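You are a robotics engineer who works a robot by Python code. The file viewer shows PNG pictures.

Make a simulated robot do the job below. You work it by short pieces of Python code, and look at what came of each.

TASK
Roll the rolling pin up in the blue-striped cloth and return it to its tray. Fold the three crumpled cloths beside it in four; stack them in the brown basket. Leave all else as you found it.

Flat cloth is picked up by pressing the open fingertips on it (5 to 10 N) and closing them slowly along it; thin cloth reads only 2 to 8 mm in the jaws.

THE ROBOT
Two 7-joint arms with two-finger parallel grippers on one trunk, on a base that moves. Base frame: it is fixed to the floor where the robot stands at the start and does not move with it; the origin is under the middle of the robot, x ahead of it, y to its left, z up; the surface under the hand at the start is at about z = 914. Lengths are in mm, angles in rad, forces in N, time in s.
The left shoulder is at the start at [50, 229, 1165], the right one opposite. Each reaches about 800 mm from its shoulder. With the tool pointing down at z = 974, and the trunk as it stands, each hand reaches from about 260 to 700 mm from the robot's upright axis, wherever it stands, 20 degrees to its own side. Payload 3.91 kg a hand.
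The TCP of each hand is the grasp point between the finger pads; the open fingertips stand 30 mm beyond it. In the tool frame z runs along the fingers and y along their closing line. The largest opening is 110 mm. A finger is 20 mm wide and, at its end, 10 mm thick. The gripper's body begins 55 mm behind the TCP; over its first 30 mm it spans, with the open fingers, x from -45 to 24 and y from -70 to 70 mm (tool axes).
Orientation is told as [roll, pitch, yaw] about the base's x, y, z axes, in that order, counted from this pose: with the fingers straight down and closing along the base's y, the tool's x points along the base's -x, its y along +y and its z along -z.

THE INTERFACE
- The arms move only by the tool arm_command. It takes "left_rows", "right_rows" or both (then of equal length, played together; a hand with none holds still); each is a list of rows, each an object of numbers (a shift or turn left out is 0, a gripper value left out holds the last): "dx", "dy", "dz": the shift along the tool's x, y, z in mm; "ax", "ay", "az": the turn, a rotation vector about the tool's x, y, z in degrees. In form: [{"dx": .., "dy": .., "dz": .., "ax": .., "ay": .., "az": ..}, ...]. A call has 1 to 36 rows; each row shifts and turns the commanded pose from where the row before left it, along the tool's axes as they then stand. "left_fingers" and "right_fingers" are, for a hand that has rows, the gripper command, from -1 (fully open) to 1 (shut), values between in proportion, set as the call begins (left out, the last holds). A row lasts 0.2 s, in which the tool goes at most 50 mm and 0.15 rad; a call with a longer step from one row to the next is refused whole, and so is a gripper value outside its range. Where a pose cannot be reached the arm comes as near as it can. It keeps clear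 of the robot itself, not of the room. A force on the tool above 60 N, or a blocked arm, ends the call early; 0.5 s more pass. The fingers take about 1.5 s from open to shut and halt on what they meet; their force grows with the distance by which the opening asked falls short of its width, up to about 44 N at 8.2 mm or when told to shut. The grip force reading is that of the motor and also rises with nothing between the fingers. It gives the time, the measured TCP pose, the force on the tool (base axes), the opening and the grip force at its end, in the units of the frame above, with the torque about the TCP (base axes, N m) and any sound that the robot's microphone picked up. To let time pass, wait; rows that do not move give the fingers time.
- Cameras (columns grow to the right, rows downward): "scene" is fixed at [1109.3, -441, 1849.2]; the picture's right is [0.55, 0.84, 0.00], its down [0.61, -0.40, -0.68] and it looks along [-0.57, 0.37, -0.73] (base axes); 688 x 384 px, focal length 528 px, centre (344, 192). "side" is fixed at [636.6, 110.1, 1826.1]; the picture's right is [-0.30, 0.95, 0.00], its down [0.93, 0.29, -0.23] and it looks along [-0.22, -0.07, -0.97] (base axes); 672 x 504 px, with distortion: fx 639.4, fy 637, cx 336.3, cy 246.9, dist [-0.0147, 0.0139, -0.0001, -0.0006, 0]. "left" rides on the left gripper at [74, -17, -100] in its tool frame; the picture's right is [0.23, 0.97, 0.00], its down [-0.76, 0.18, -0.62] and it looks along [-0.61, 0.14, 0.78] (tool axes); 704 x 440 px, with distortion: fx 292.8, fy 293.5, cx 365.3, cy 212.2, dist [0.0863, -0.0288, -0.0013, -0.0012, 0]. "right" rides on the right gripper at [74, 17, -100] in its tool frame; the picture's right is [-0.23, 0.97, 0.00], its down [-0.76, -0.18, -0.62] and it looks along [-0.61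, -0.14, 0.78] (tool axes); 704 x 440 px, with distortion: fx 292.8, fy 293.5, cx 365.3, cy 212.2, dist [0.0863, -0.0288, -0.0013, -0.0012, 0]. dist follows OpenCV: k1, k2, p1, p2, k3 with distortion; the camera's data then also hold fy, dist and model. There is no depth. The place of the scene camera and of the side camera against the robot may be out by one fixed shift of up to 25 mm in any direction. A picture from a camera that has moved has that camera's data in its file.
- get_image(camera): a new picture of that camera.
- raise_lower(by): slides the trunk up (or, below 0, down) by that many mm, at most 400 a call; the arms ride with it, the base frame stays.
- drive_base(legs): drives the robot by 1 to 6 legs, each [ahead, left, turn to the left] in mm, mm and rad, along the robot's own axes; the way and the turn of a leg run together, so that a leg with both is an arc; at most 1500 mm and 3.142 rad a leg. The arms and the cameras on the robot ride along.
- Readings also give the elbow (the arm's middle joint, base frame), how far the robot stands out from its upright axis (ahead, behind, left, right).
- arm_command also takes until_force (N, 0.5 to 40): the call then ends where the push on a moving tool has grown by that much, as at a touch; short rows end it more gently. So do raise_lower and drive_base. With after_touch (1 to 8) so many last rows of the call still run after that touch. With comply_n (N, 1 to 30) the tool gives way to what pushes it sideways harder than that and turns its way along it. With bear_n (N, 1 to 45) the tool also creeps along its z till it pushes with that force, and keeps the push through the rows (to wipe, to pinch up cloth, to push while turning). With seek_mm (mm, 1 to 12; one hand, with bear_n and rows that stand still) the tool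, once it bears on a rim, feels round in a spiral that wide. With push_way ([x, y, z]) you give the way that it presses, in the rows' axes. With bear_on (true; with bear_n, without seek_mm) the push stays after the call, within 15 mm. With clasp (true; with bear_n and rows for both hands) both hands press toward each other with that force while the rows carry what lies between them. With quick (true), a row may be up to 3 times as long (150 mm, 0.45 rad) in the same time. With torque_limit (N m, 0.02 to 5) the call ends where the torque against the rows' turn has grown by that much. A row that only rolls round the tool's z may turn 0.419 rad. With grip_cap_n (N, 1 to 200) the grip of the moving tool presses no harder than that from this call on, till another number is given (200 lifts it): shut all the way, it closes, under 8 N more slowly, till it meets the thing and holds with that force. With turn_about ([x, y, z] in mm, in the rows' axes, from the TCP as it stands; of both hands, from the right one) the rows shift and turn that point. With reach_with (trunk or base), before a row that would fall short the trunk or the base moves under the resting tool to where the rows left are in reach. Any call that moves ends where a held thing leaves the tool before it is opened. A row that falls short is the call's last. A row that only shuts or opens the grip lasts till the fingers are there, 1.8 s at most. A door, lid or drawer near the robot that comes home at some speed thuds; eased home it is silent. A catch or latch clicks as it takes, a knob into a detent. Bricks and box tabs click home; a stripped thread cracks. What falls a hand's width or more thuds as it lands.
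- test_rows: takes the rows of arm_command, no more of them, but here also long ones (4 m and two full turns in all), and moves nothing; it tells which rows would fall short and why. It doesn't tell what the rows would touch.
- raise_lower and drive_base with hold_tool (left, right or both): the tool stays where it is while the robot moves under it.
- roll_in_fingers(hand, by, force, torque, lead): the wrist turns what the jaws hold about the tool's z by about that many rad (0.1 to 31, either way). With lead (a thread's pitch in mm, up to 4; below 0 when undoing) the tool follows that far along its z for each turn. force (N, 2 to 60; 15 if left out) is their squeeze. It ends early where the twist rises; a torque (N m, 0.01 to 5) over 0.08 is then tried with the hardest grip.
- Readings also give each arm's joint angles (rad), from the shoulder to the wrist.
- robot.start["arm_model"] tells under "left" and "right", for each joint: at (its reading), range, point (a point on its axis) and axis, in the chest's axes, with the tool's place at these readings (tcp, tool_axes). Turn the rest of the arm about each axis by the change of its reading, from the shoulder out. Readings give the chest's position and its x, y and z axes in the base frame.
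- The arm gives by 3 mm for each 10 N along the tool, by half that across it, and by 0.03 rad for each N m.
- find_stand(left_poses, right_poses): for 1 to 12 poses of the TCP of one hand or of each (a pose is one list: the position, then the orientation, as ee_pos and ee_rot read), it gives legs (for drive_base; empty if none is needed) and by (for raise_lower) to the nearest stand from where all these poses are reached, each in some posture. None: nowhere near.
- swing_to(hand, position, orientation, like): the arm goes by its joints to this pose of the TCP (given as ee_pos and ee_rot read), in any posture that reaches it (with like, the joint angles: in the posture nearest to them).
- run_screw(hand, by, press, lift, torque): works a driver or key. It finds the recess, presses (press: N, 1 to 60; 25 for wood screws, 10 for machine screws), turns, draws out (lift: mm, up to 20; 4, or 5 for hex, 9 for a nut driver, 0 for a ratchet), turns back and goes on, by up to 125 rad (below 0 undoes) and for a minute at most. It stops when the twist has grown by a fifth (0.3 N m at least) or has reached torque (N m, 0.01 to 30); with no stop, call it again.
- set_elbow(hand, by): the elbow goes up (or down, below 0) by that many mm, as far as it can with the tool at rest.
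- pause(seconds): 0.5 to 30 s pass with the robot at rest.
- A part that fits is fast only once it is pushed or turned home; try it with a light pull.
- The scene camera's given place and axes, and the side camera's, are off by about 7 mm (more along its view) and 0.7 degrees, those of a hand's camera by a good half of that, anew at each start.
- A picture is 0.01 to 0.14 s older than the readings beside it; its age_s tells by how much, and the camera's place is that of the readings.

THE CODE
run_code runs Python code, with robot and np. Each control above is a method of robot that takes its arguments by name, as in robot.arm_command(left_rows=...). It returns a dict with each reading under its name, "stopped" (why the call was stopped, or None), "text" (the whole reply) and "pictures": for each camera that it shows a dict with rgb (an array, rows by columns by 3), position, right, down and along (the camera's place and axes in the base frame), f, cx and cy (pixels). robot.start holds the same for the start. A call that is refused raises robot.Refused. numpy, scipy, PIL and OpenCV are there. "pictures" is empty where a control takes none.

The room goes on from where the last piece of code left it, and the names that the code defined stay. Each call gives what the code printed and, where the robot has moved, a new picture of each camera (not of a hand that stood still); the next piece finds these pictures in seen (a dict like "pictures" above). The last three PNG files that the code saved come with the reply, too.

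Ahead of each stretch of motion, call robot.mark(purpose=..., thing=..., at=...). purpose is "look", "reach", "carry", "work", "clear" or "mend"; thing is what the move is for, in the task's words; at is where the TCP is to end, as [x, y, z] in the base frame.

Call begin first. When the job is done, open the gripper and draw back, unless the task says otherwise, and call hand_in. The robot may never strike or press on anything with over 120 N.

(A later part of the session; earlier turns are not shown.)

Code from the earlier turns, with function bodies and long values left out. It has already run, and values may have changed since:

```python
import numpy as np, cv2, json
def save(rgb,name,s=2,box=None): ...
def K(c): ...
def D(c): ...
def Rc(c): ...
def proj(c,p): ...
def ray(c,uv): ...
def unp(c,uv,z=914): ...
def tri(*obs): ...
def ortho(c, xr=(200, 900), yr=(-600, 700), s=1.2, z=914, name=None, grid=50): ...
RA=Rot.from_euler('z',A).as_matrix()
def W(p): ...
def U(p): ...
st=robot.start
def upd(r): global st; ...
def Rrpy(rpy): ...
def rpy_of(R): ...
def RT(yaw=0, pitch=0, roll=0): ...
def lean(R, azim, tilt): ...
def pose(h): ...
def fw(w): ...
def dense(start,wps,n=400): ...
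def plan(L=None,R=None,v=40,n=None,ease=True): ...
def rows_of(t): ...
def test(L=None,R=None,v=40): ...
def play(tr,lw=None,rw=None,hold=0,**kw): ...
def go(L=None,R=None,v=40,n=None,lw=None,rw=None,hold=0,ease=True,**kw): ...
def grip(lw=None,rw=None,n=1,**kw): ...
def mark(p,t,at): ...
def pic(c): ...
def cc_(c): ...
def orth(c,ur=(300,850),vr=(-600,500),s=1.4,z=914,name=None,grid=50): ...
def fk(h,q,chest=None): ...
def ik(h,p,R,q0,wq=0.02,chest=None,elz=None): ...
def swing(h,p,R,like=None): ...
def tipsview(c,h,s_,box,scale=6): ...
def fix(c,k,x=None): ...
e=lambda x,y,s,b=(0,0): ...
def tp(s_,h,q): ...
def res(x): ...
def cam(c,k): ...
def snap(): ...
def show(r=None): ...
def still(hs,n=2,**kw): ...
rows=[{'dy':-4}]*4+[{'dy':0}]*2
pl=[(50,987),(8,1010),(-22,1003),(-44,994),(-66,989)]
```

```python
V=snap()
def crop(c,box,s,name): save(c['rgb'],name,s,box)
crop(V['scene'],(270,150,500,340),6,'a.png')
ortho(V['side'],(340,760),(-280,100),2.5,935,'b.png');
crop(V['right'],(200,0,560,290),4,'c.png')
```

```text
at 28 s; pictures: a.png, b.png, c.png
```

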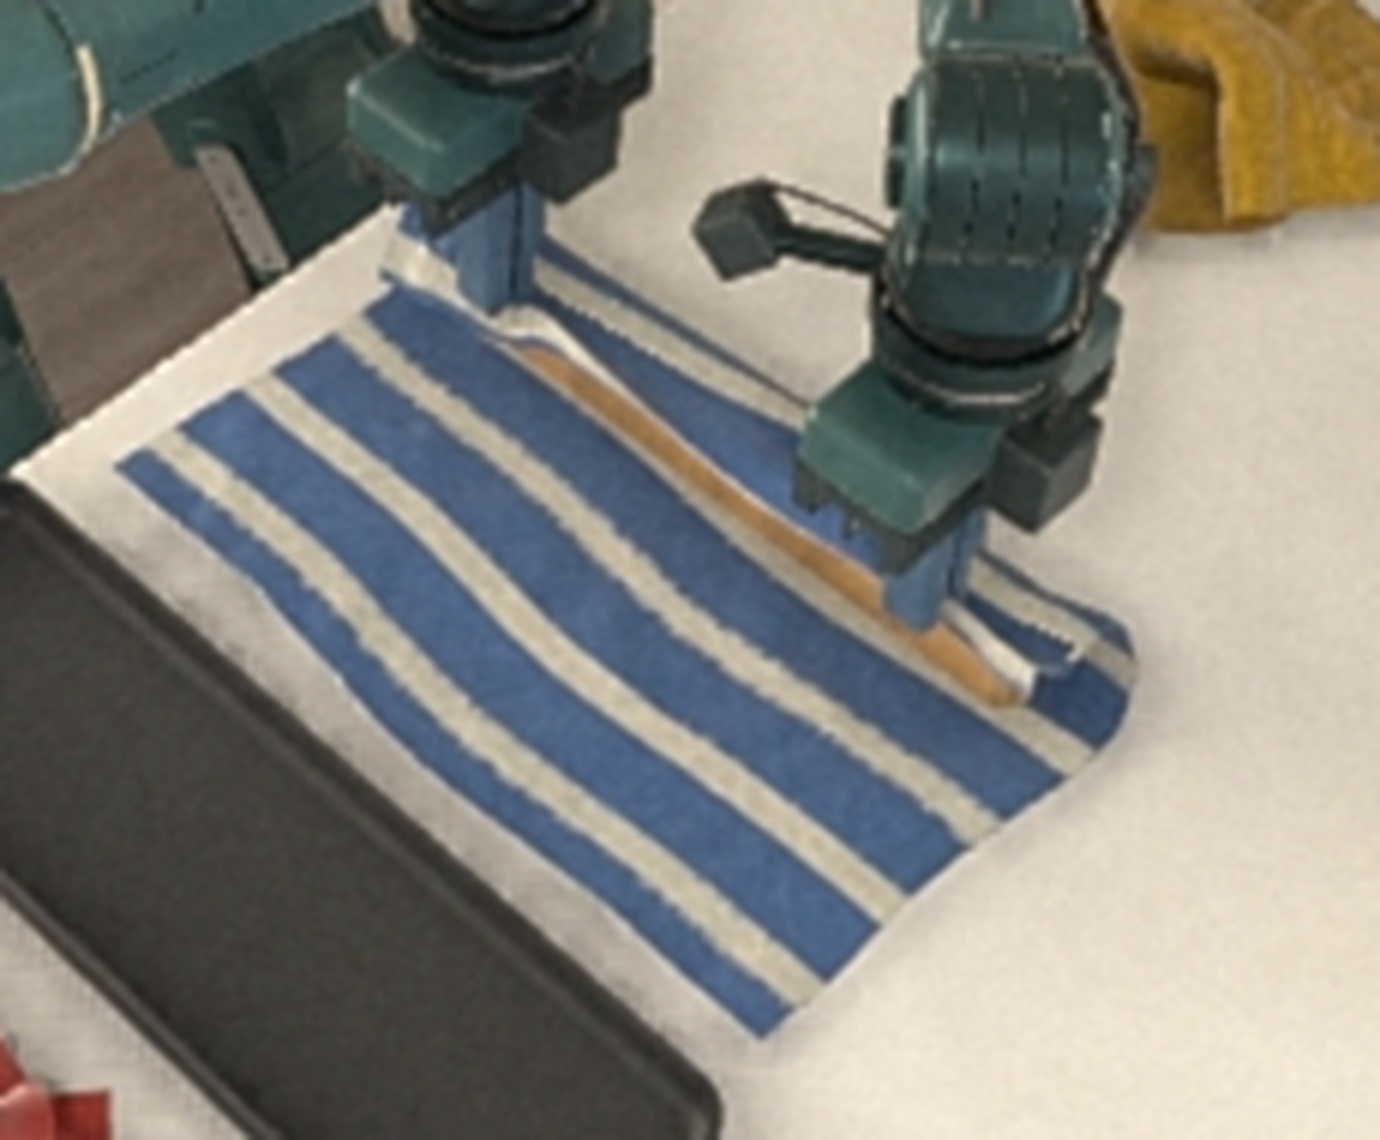

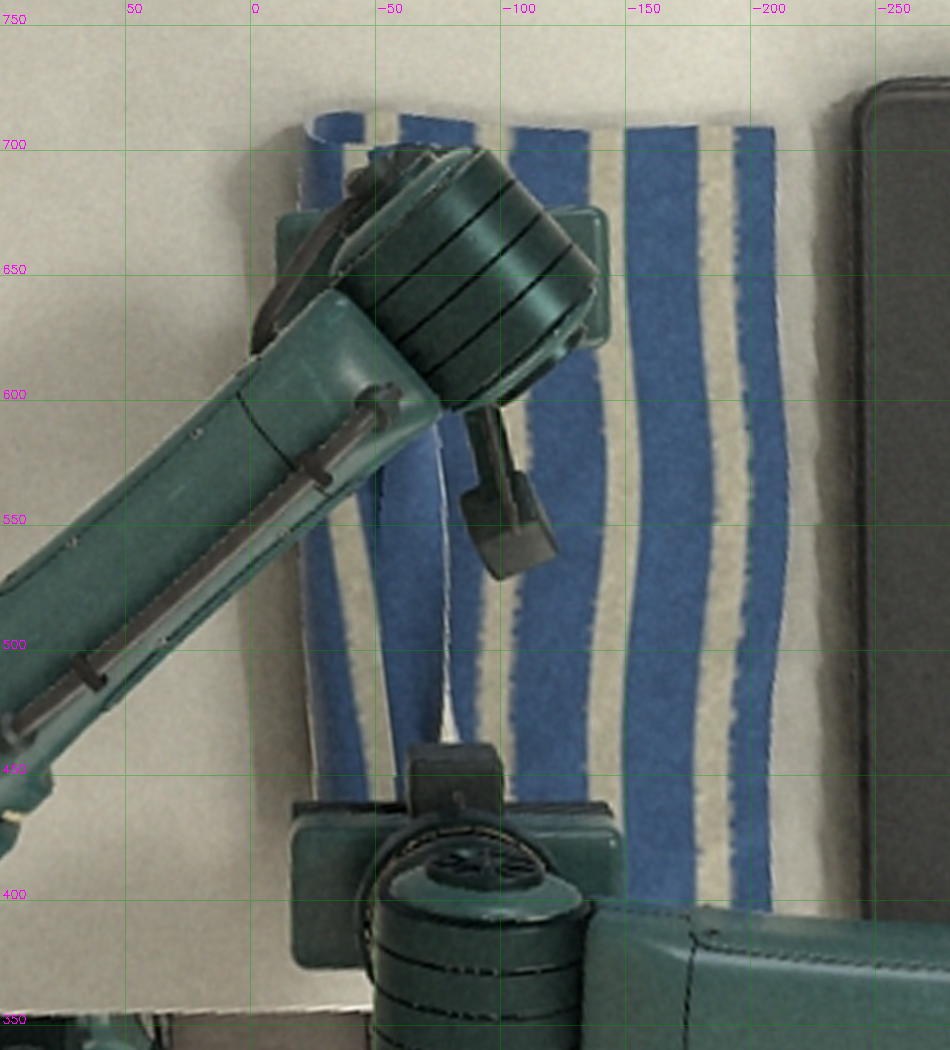

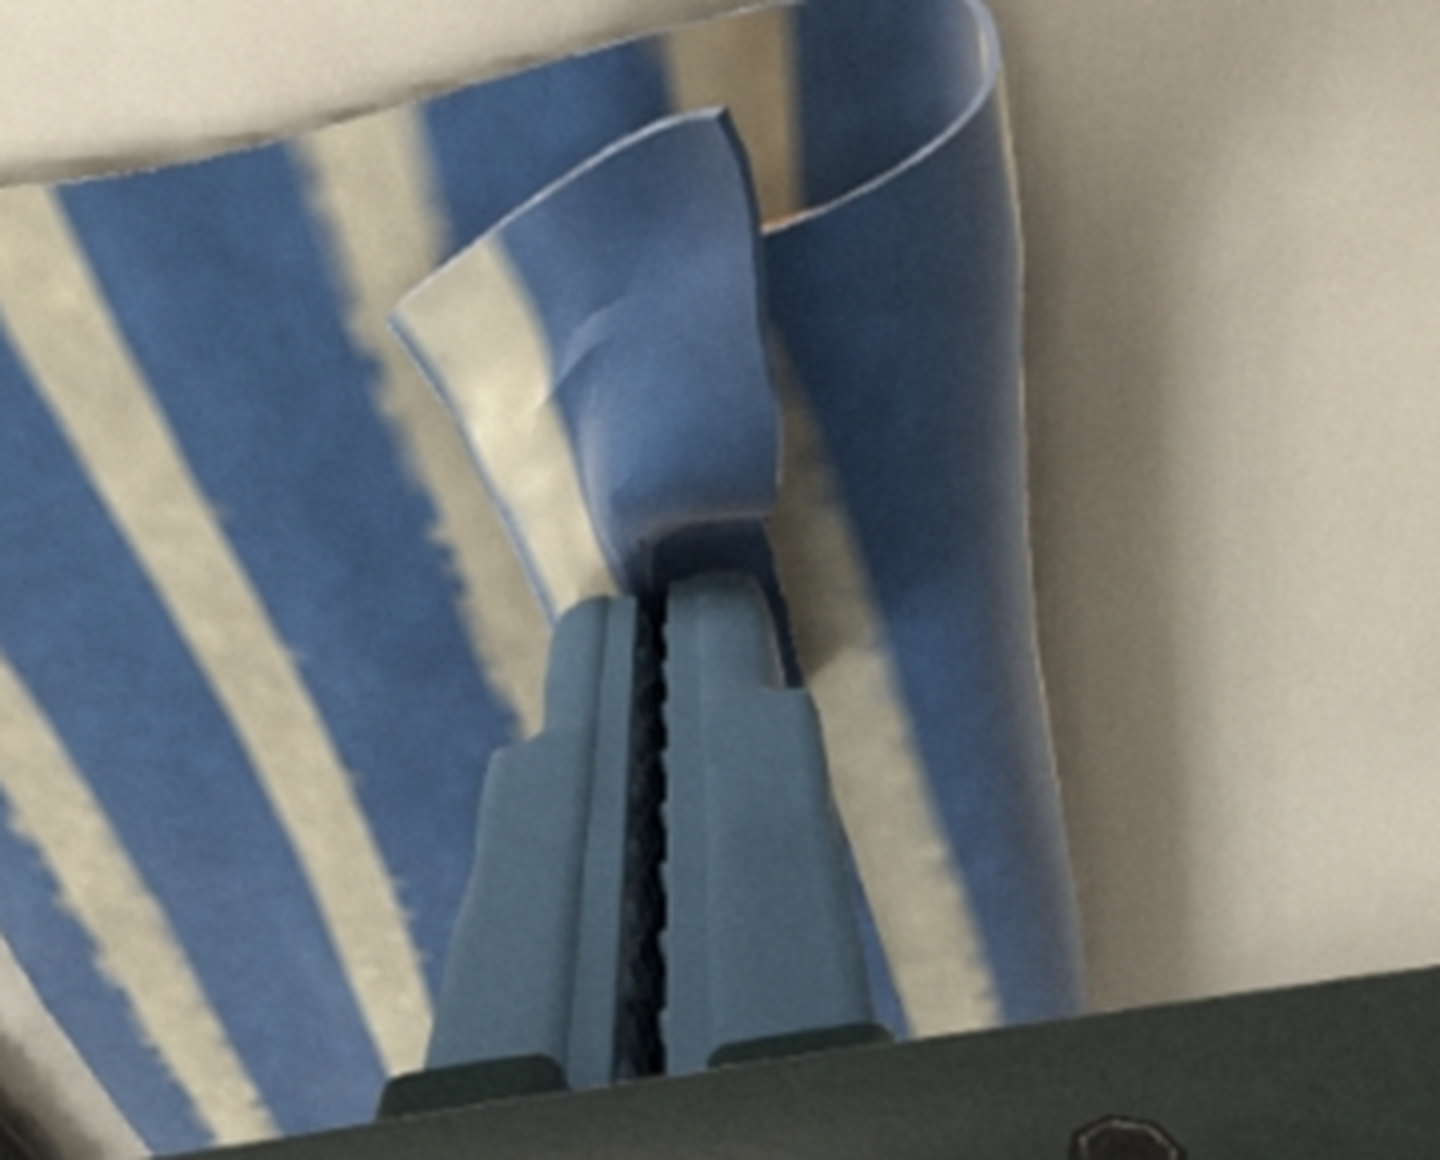

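```python
mark('work','blue-striped cloth',(642,-90,982))
go(L=[((643,-78,989),RT(0,-1,-2)),((642,-90,982),RT(0,-2,-4))],R=[((440,-81,988),RT(0)),((440,-92,981),RT(0))],v=9);show()
mark('clear','blue-striped cloth',(630,-90,1040))
go(L=[((642,-100,983),None)],R=[((440,-102,982),None)],n=4,lw=22,rw=22)
go(L=[((634,-98,1035),RT(0,-2,-8))],R=[((440,-110,1035),None)],v=25);show()
V=snap();crop(V['scene'],(270,150,500,340),6,'a.png')
```

```text
l [642.6 -89.6 978.7] rpy [-3.7 -1.8 -0.1] F [-0.7 -0.4  0.4] w 2.3 g 21.7 el [ 429.  141. 1167.] q [ 1.58 -0.23 -1.57  0.65  1.6  -1.5   0.87]
r [439.9 -91.6 980.6] rpy [-0.3  0.3 -0.2] F [0.3 0.1 0.2] w 2.2 g 23.0 el [ 399. -386. 1214.] q [ 1.77  0.59 -1.76  2.11 -1.46  1.42 -1.64]
 t 29.1 chest [  83.   -2. 1164.] 
l [ 634.4  -97.8 1034.8] rpy [-8.  -1.8 -0.2] F [-0.1 -0.2  0.2] w 22.4 g 0.0 el [ 431.  154. 1195.] q [ 1.67 -0.18 -1.52  0.74  1.68 -1.53  0.91]
r [ 440.3 -110.  1035.7] rpy [ 0.1  0.  -0.2] F [-0.2  0.   0. ] w 22.2 g 0.0 el [ 380. -404. 1240.] q [ 1.88  0.67 -1.69  2.12 -1.33  1.5  -1.7 ]
 t 31.7 chest [  83.   -2. 1164.]
at 32 s; pictures: scene, right, left, side, a.png
```

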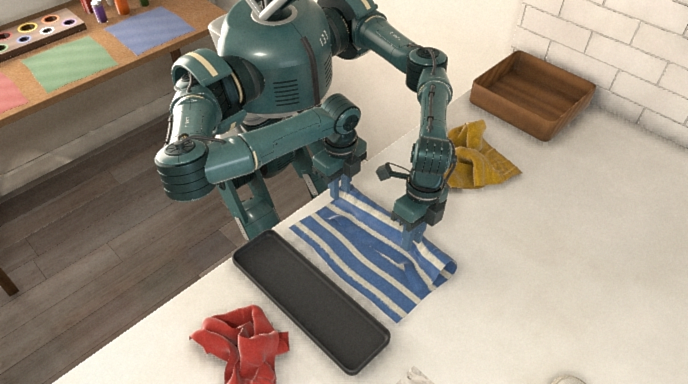

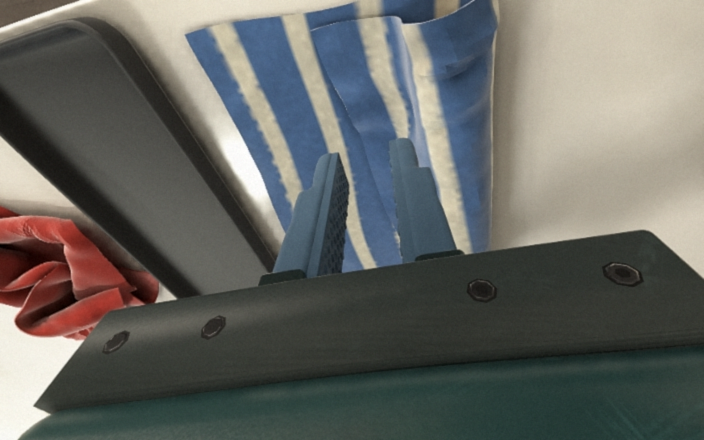

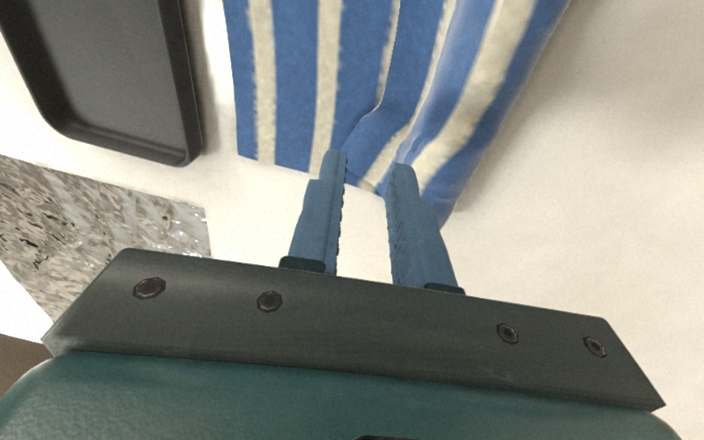

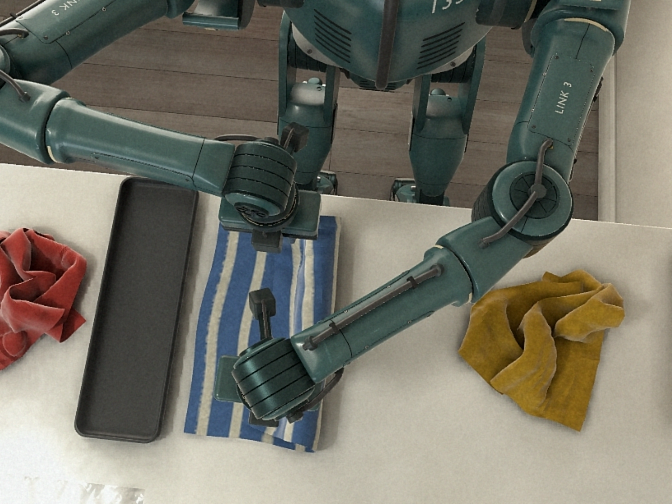

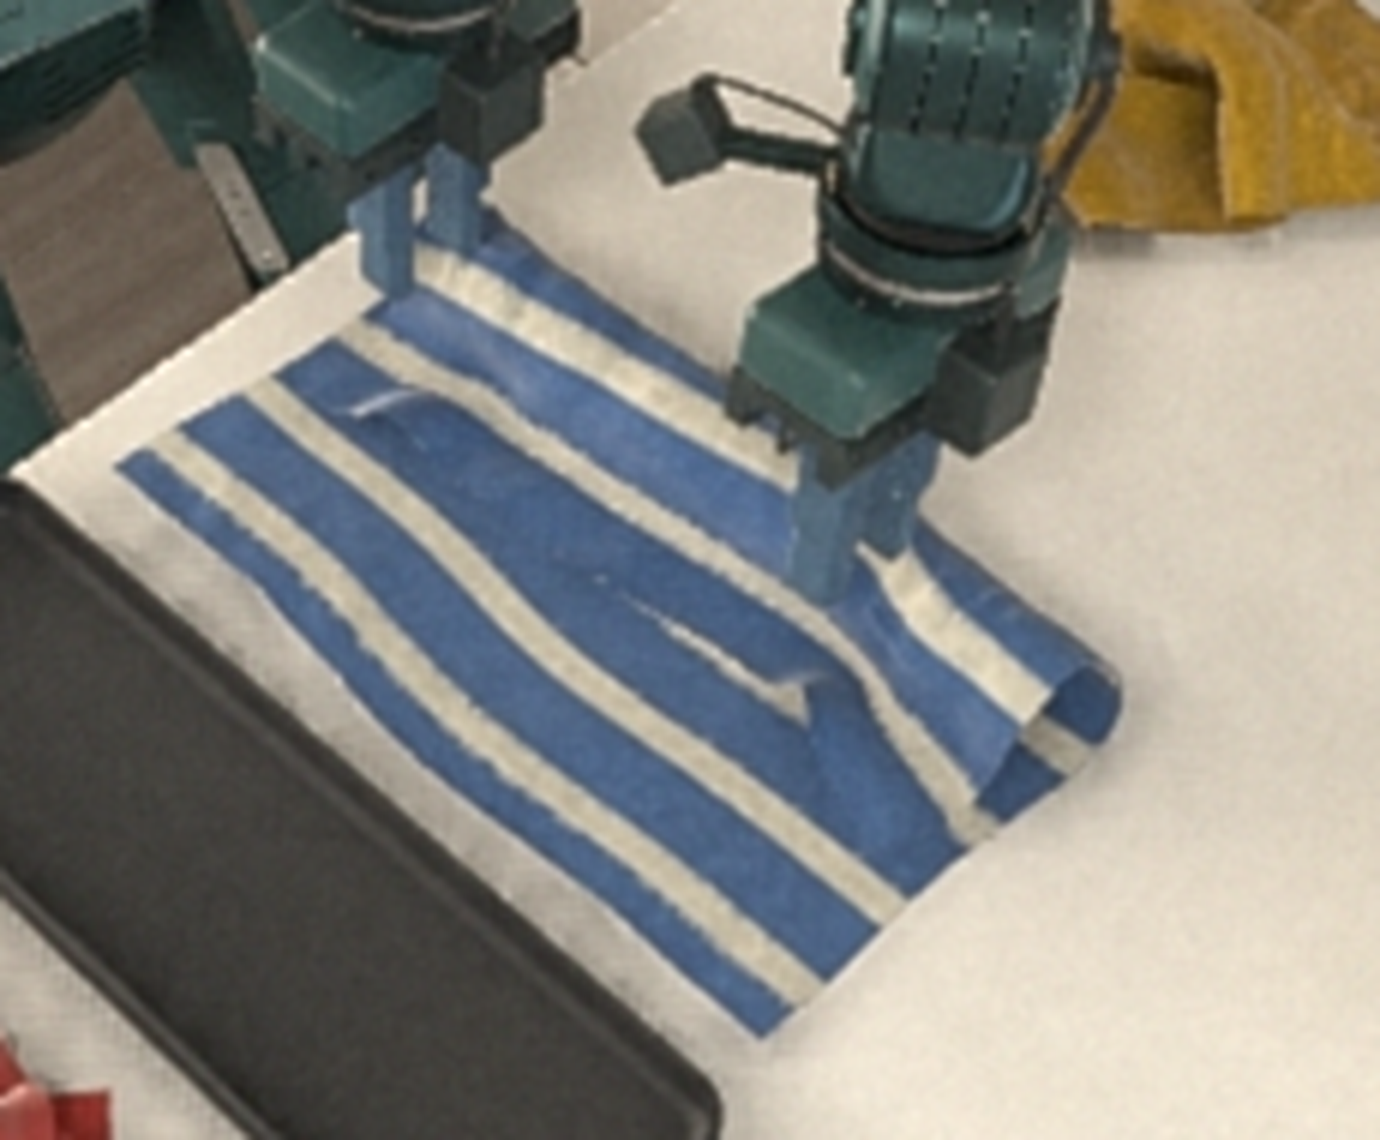

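```python
th=np.radians(22);RR=lean(RT(-90),-90,68)
def rollpose(vc,s,r=25,gap=0,u=546):
    c=np.array([u,vc,914.5+r]);return c+RR[:,0]*(r+10+gap)-RR[:,2]*s
p=rollpose(-52,22,gap=18);print(p)
Lw=[((590,-50,1035),lean(RT(-45),-90,38)),(p,RR)];Rw=[((480,-230,1075),RT(0)),((520,-380,1090),RT(0))]
test(L=Lw+[(rollpose(-52,22),RR),(rollpose(-205,-25),RR)],R=Rw)
mark('reach','rolling pin in the blue-striped cloth',p)
go(L=Lw,R=Rw,lw=110,rw=76,v=42);show()
V=snap();crop(V['scene'],(270,150,500,340),6,'a.png');ortho(V['side'],(340,760),(-280,100),2.5,939,'b.png');
```

```text
[546.         -11.74780575 898.60060076]
every row is in reach
l [554.4 -15.2 944.5] rpy [-16.6 -60.6 -69.5] F [-0.5  0.6  5. ] w 109.6 g 0.0 el [ 357.  383. 1018.] q [ 0.97  0.57 -1.15  1.64  1.84 -0.82 -0.74]
r [ 512.5 -348.7 1088.7] rpy [-0.3  0.   0.2] F [ 0.2 -0.1 -0.3] w 75.9 g 0.2 el [ 267. -507. 1212.] q [ 1.94  1.17 -1.66  1.79 -1.38  1.78 -2.5 ]
 t 35.4 chest [  83.   -2. 1164.] ['stops so far: 1, the hardest at 68 N', 'stopped in row 17 (left hand): the force on the tool passed its limit at 68 N (the readings are from after the stop); the commanded pose is now the measured one']
at 36 s; hardest force stop 68 N; pictures: scene, right, left, side, a.png, b.png
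```

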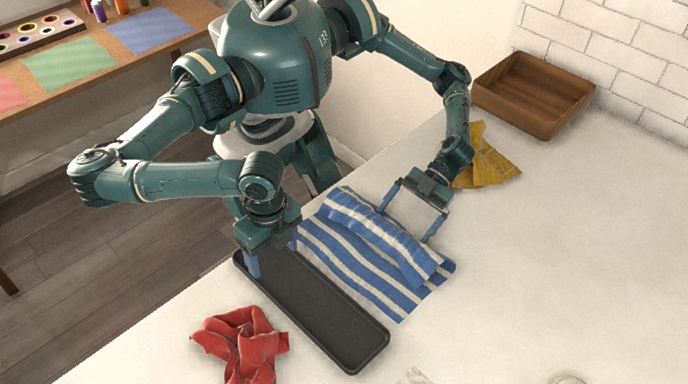

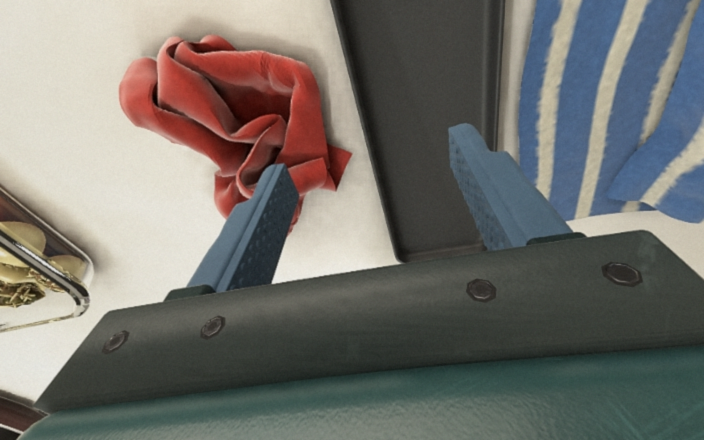

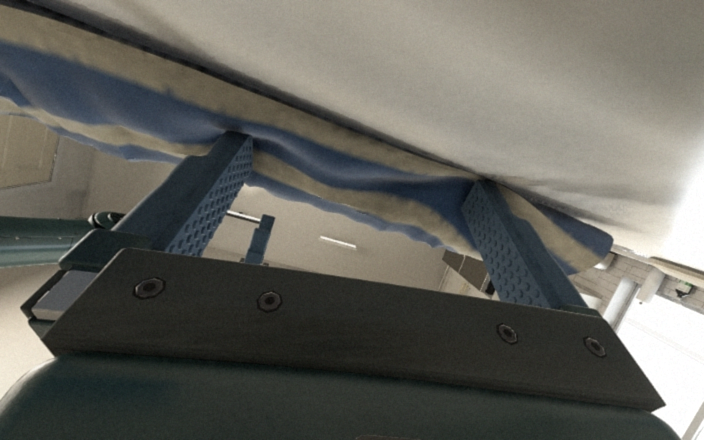

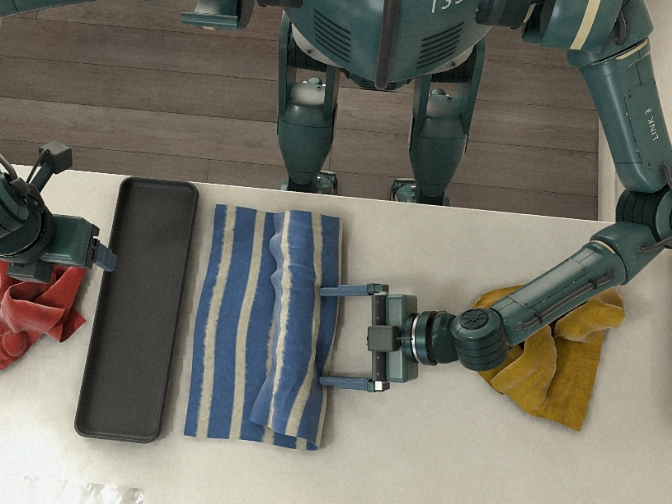

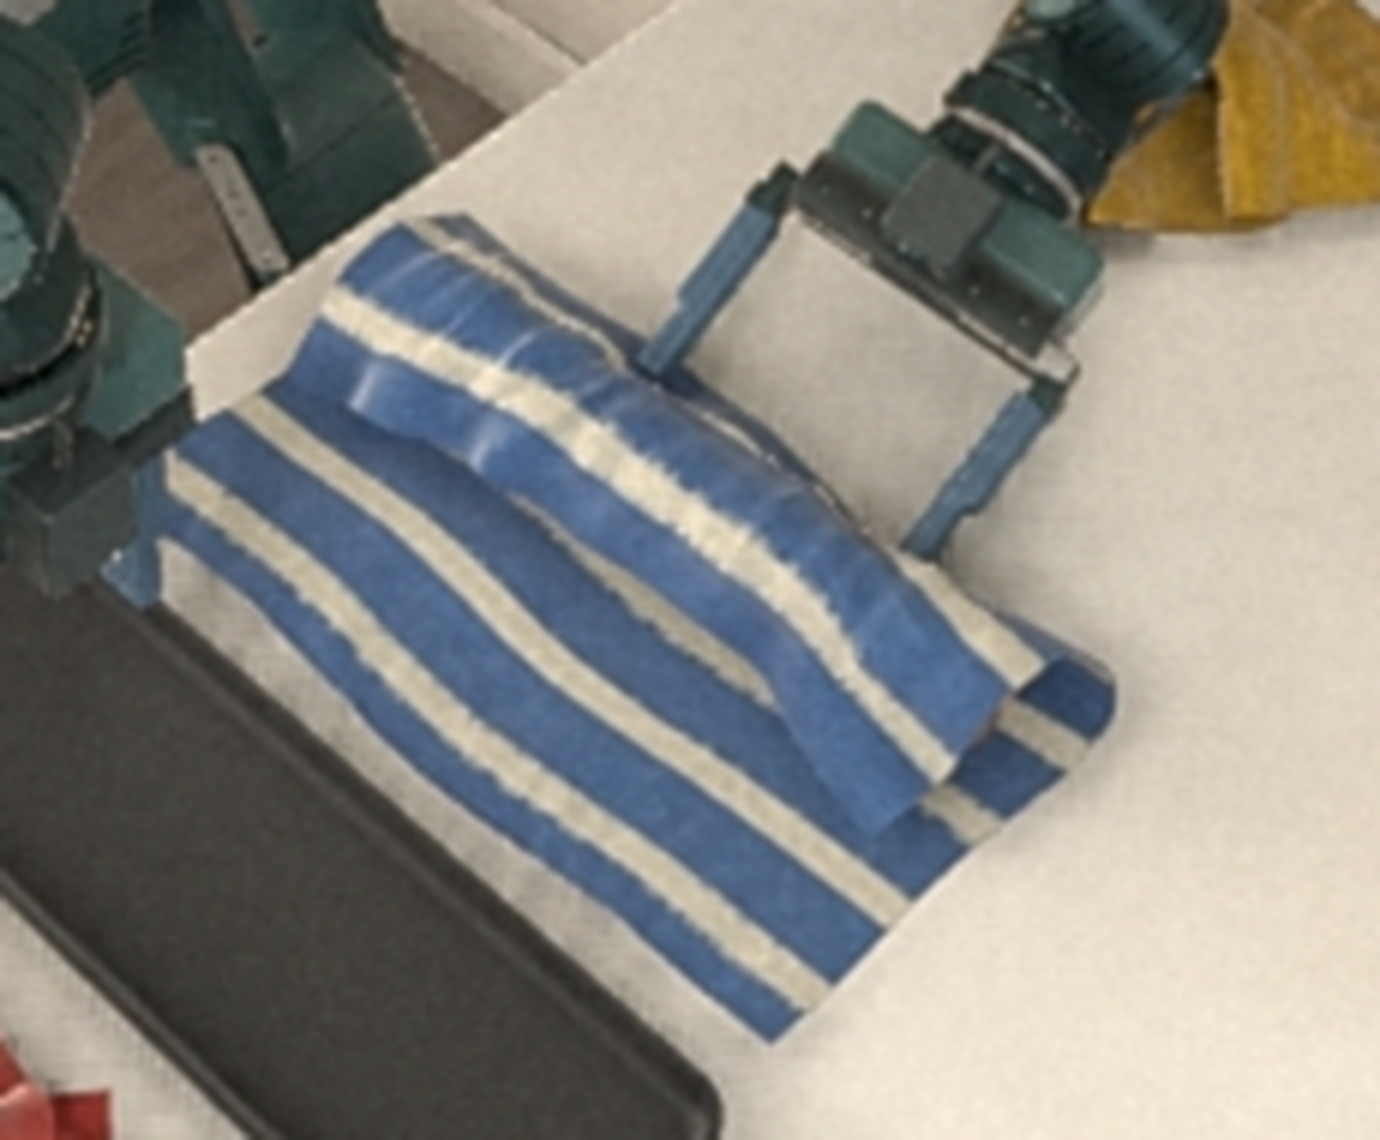

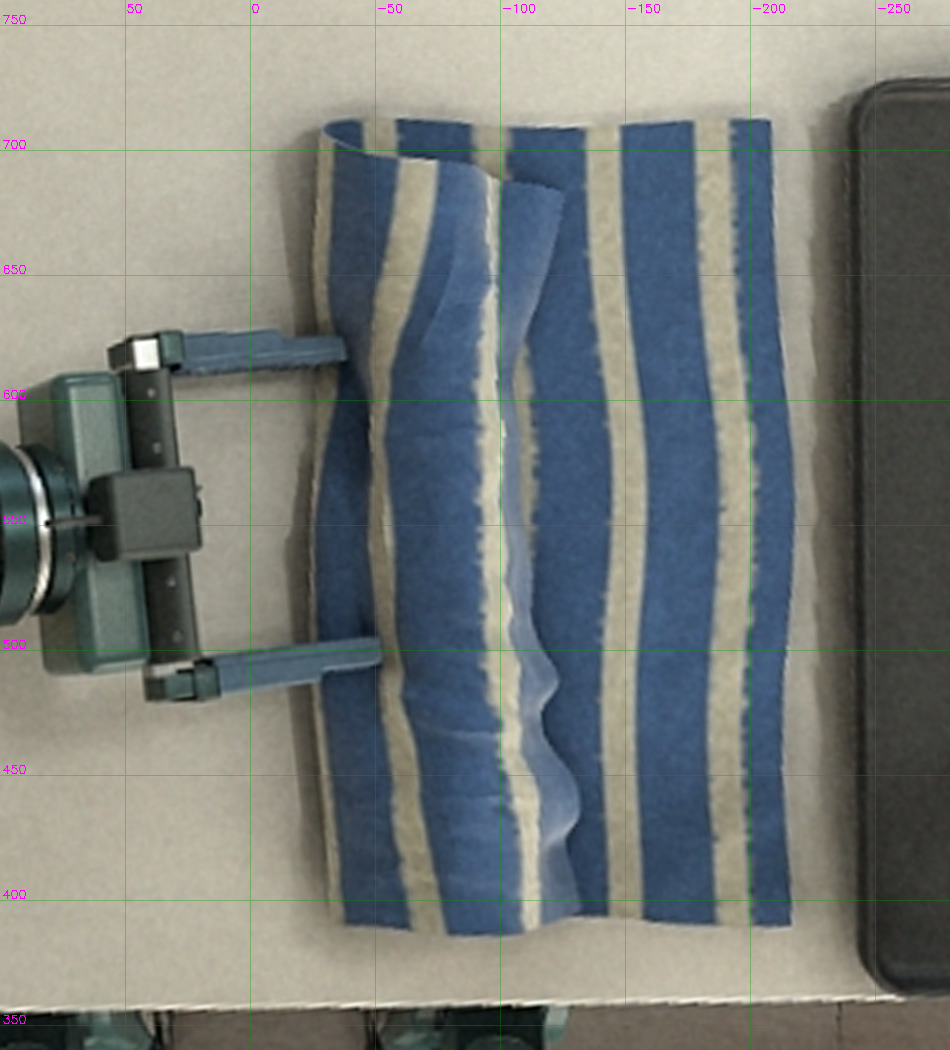

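```python
def handpts(h,p,R,w=110):
    cy=-17 if h=='left' else 17
    tips=np.array([(x,s*y,30) for x in(-10,10) for s in(-1,1) for y in(w/2,w/2+8)],float)
    body=np.array([(x,y,z) for x in(-45,24) for y in(-70,70) for z in(-55,-85)],float)
    return tips@R.T+p, body@R.T+p, p+R@np.array([78,cy,-104.]), p+R@np.array([0,0,-190.])
def clear(h,p,R,w=110):
    t,b,c,wr=handpts(h,p,R,w); return t[:,2].min()-914.5,b[:,2].min()-914.5,c[2]-26-914.5,wr[2]-55-914.5
print('now',np.round(clear('left',*pose('left')),1))
_play=play
def play(tr,lw=None,rw=None,hold=0,tipmin=-3,**kw):
    for h,t in tr.items():
        w=max(st[h+'_width'],(lw if h=='left' else rw) or 0)
        cl=np.array([clear(h,p,R,w) for p,R in t]);lim=np.minimum(cl[0]-0.5,[tipmin,12,12,20])
        if (cl.min(0)<lim).any(): raise RuntimeError(f'{h} too low: {cl.min(0).round(1)} at rows {cl.argmin(0)}')
    return _play(tr,lw,rw,hold,**kw)
RR=lean(RT(90),-90,68);print(RR.round(2))
print(rollpose(0,22),np.round(clear('left',rollpose(0,22),RR)),rollpose(-50,-25),np.round(clear('left',rollpose(-50,-25),RR)))
p0,Rl=pose('left')
Lw=[(p0+[0,25,45],Rl),((548,70,1075),lean(RT(-30),-90,58)),((546,110,1085),lean(RT(30),-90,60)),((546,130,1060),RR)]
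tr=plan(L=Lw);print(np.array([clear('left',p,R) for p,R in tr['left']]).round().T)
test(L=Lw)
```

```text
now [ -1.7  25.1 -12.7  64.3]
[[-0.   -1.    0.  ]
 [-0.37  0.   -0.93]
 [ 0.93 -0.   -0.37]]
[546.           7.28681403 980.19277996] [ 45.  45. 151.  82.] [546.         -86.29082713 962.58627007] [ 28.  27. 133.  64.]
[[ -2.  12.  40.  54.  65.  74.  82.  88.  92.  94.  94.  94.  95.  97.  98.  99. 100. 101. 103. 106. 108. 110. 113. 115. 118. 120. 122. 124. 125.]
 [ 25.  39.  67.  81.  93. 103. 112. 119. 124. 127. 128. 129. 131. 133. 136. 132. 130. 128. 126. 125. 123. 122. 122. 121. 121. 122. 123. 124. 124.]
 [-13.   1.  29.  52.  75.  96. 116. 134. 150. 163. 174. 183. 193. 202. 211. 220. 227. 235. 241. 246. 250. 252. 252. 251. 248. 244. 239. 233. 231.]
 [ 64.  78. 106. 127. 145. 162. 177. 188. 198. 204. 207. 208. 209. 210. 211. 211. 211. 211. 211. 209. 205. 201. 196. 190. 184. 177. 170. 164. 162.]]
every row is in reach
at 36 s; pictures: scene, side
```

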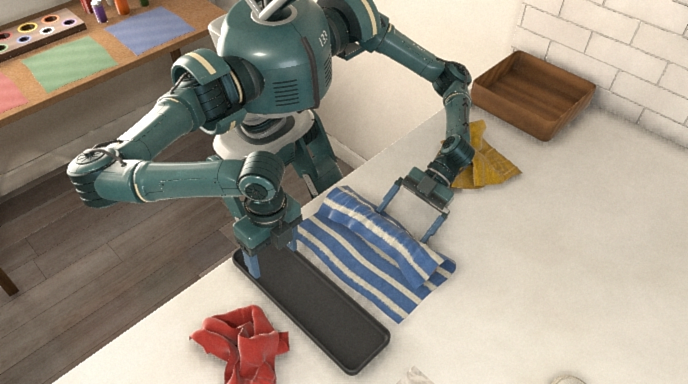

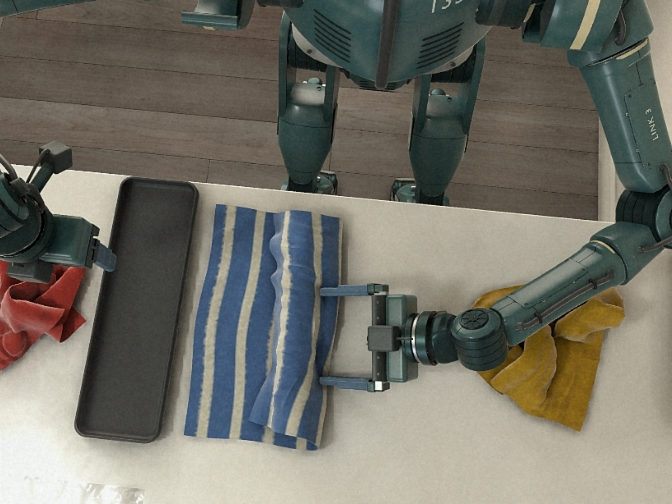

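```python
mark('mend','rolling pin in the blue-striped cloth',(546,-82,1015))
Lw=[(p0+[0,25,45],Rl),((548,80,1065),lean(RT(-30),-90,58)),((546,125,1070),lean(RT(30),-90,60)),((546,160,1050),RR)]
Rw=[((514,-335,1088),RT(0)),((530,-220,1075),RT(0)),((544,-115,1050),RT(0)),((546,-82,1015),RT(0))]
go(L=Lw,R=Rw,v=46);show()
V=snap();crop(V['scene'],(270,150,500,340),6,'a.png');ortho(V['side'],(340,760),(-280,100),2.5,939,'b.png');ortho(V['right'],(440,700),(-230,70),4,939,'c.png');
```

```text
l [ 545.8  161.7 1047.8] rpy [-0.7 68.7 89.4] F [-0.2  0.5  0.9] w 109.6 g 0.0 el [ 287.  492. 1121.] q [ 1.27  1.08 -1.33  1.7   2.56 -1.01  1.81]
r [ 545.9  -81.5 1015.1] rpy [0.3 0.  0.1] F [-0.1 -0.2  0.1] w 75.9 g 0.1 el [ 415. -353. 1219.] q [ 1.77  0.48 -1.7   1.67 -1.4   1.51 -1.96]
 t 41.0 chest [  83.   -2. 1165.] ['stops so far: 1, the hardest at 68 N']
at 41 s; pictures: scene, right, left, side, a.png, b.png, c.png
```

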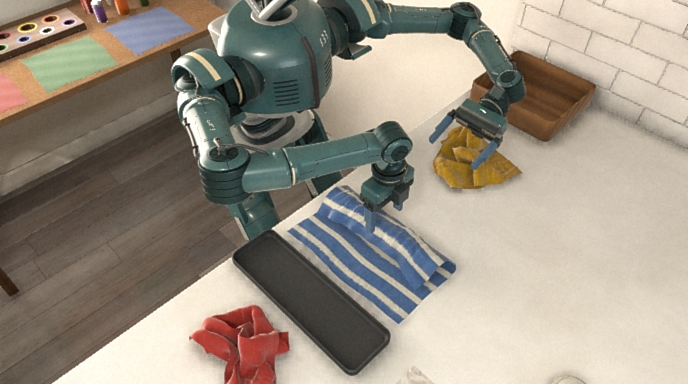

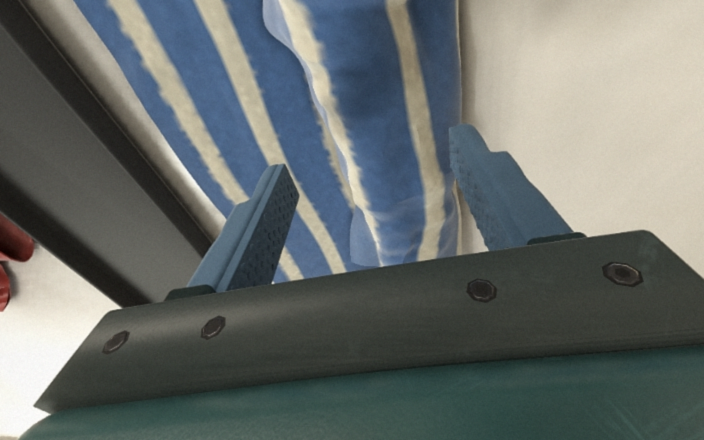

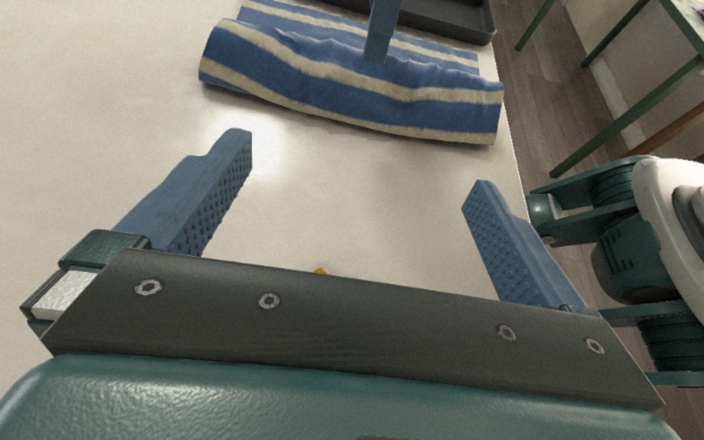

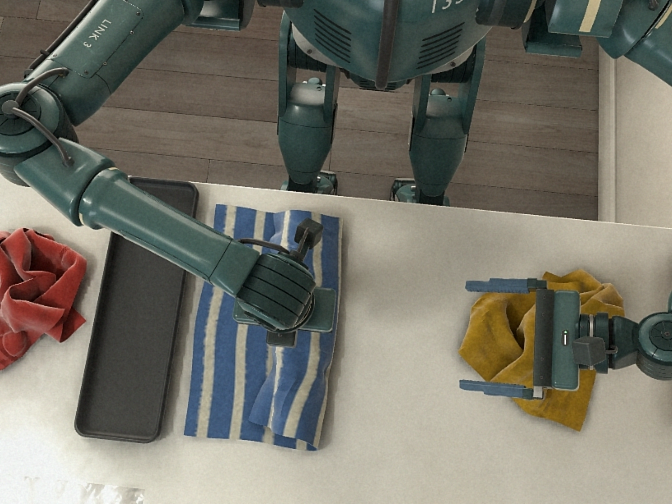

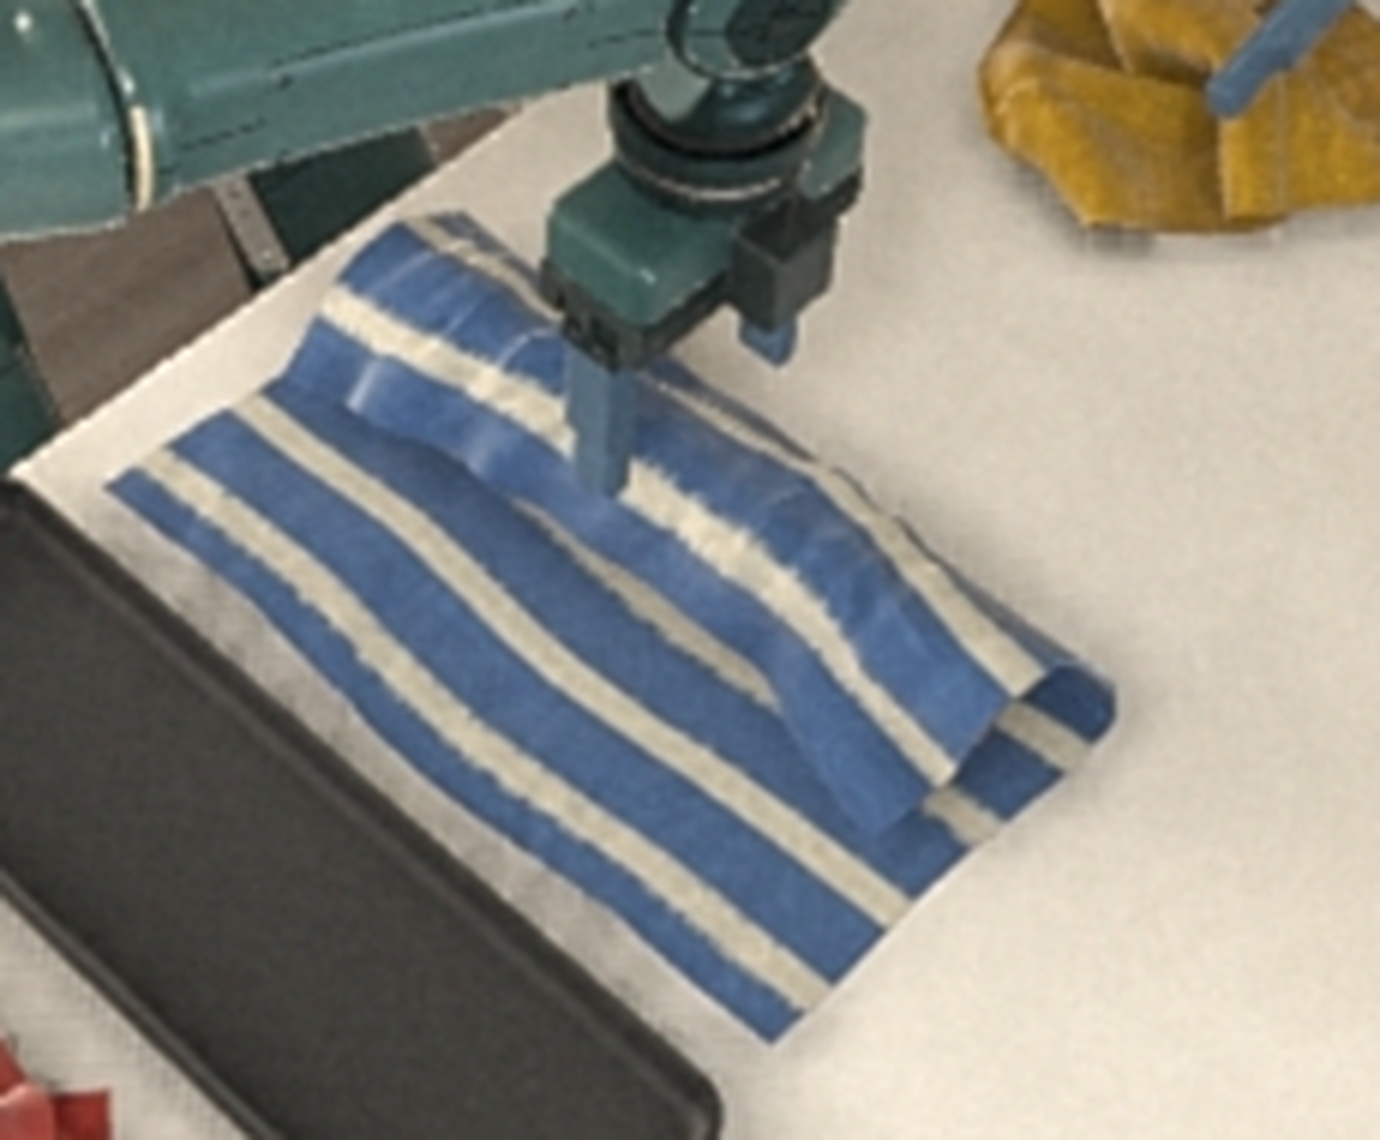

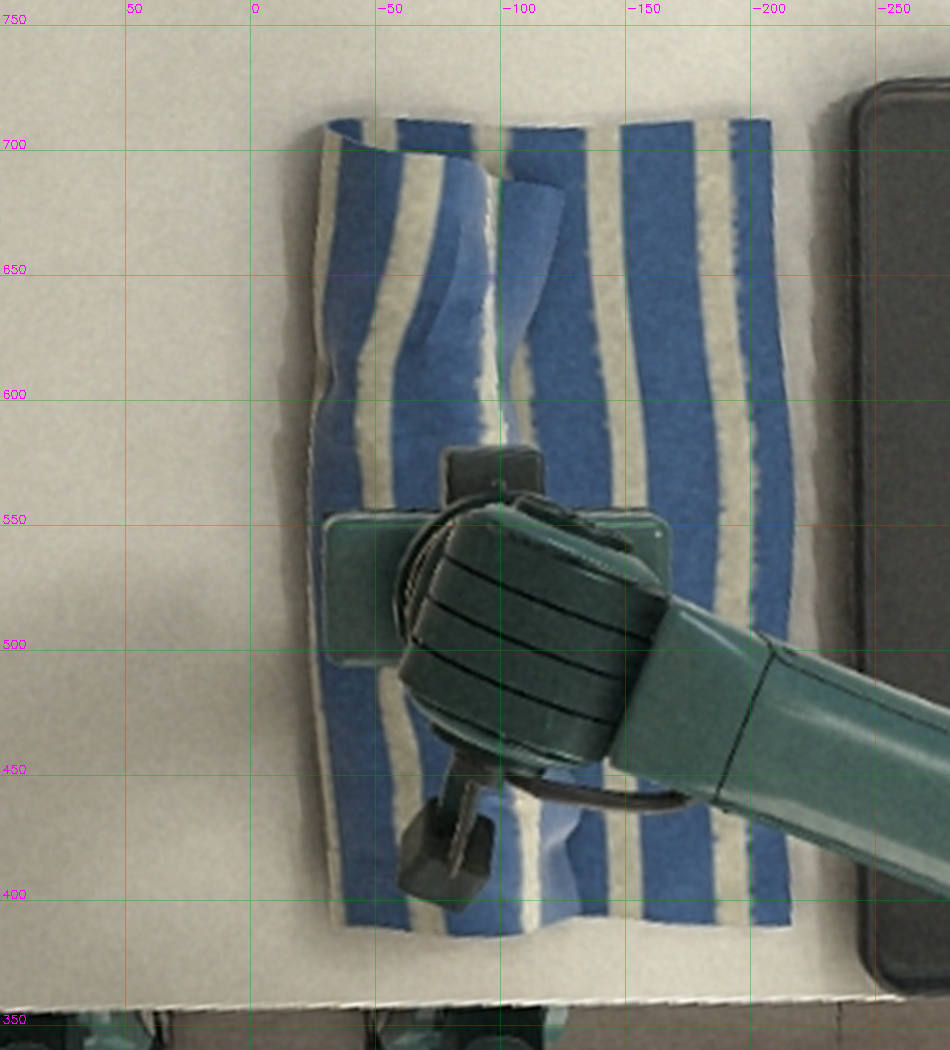

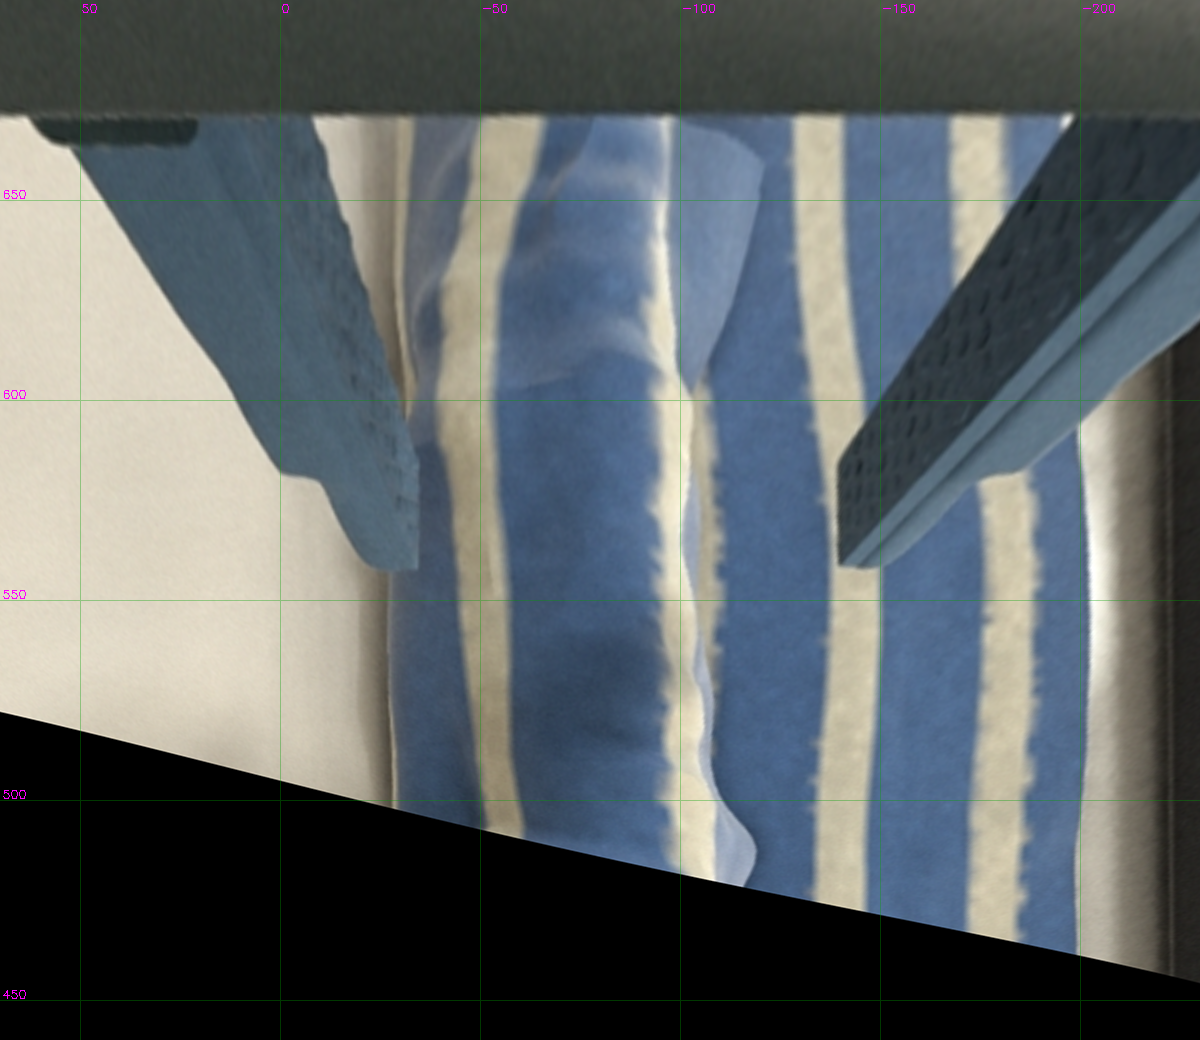

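```python
mark('mend','rolling pin in the blue-striped cloth',(546,-79,960))
go(R=[((546,-79,960),RT(4))],rw=68,v=18);show()
grip(rw=0);show()
V=snap();crop(V['scene'],(270,150,500,340),6,'a.png')
```

```text
l [ 546.   161.8 1047.8] rpy [-0.6 68.7 89.4] F [-0.2  0.5  0.9] w 109.6 g 0.1 el [ 287.  492. 1121.] q [ 1.27  1.08 -1.33  1.7   2.56 -1.01  1.81]
r [546.6 -79.1 960.2] rpy [0.1 0.1 3.7] F [-0.1 -0.2 -0.1] w 67.9 g 0.1 el [ 421. -349. 1191.] q [ 1.68  0.46 -1.75  1.67 -1.49  1.43 -2.01]
 t 42.5 chest [  83.   -2. 1165.] ['stops so far: 1, the hardest at 68 N']
l [ 546.   161.8 1047.8] rpy [-0.6 68.7 89.4] F [-0.3  0.5  0.8] w 109.6 g 0.1 el [ 287.  492. 1121.] q [ 1.27  1.08 -1.33  1.7   2.56 -1.01  1.81]
r [546.5 -79.  960.3] rpy [0.2 0.  3.7] F [ 0.   0.  -0.2] w 44.5 g 17.7 el [ 421. -349. 1191.] q [ 1.68  0.46 -1.75  1.67 -1.49  1.43 -2.01]
 t 44.4 chest [  83.   -2. 1165.] ['stops so far: 1, the hardest at 68 N']
at 44 s; pictures: scene, right, side, a.png
```

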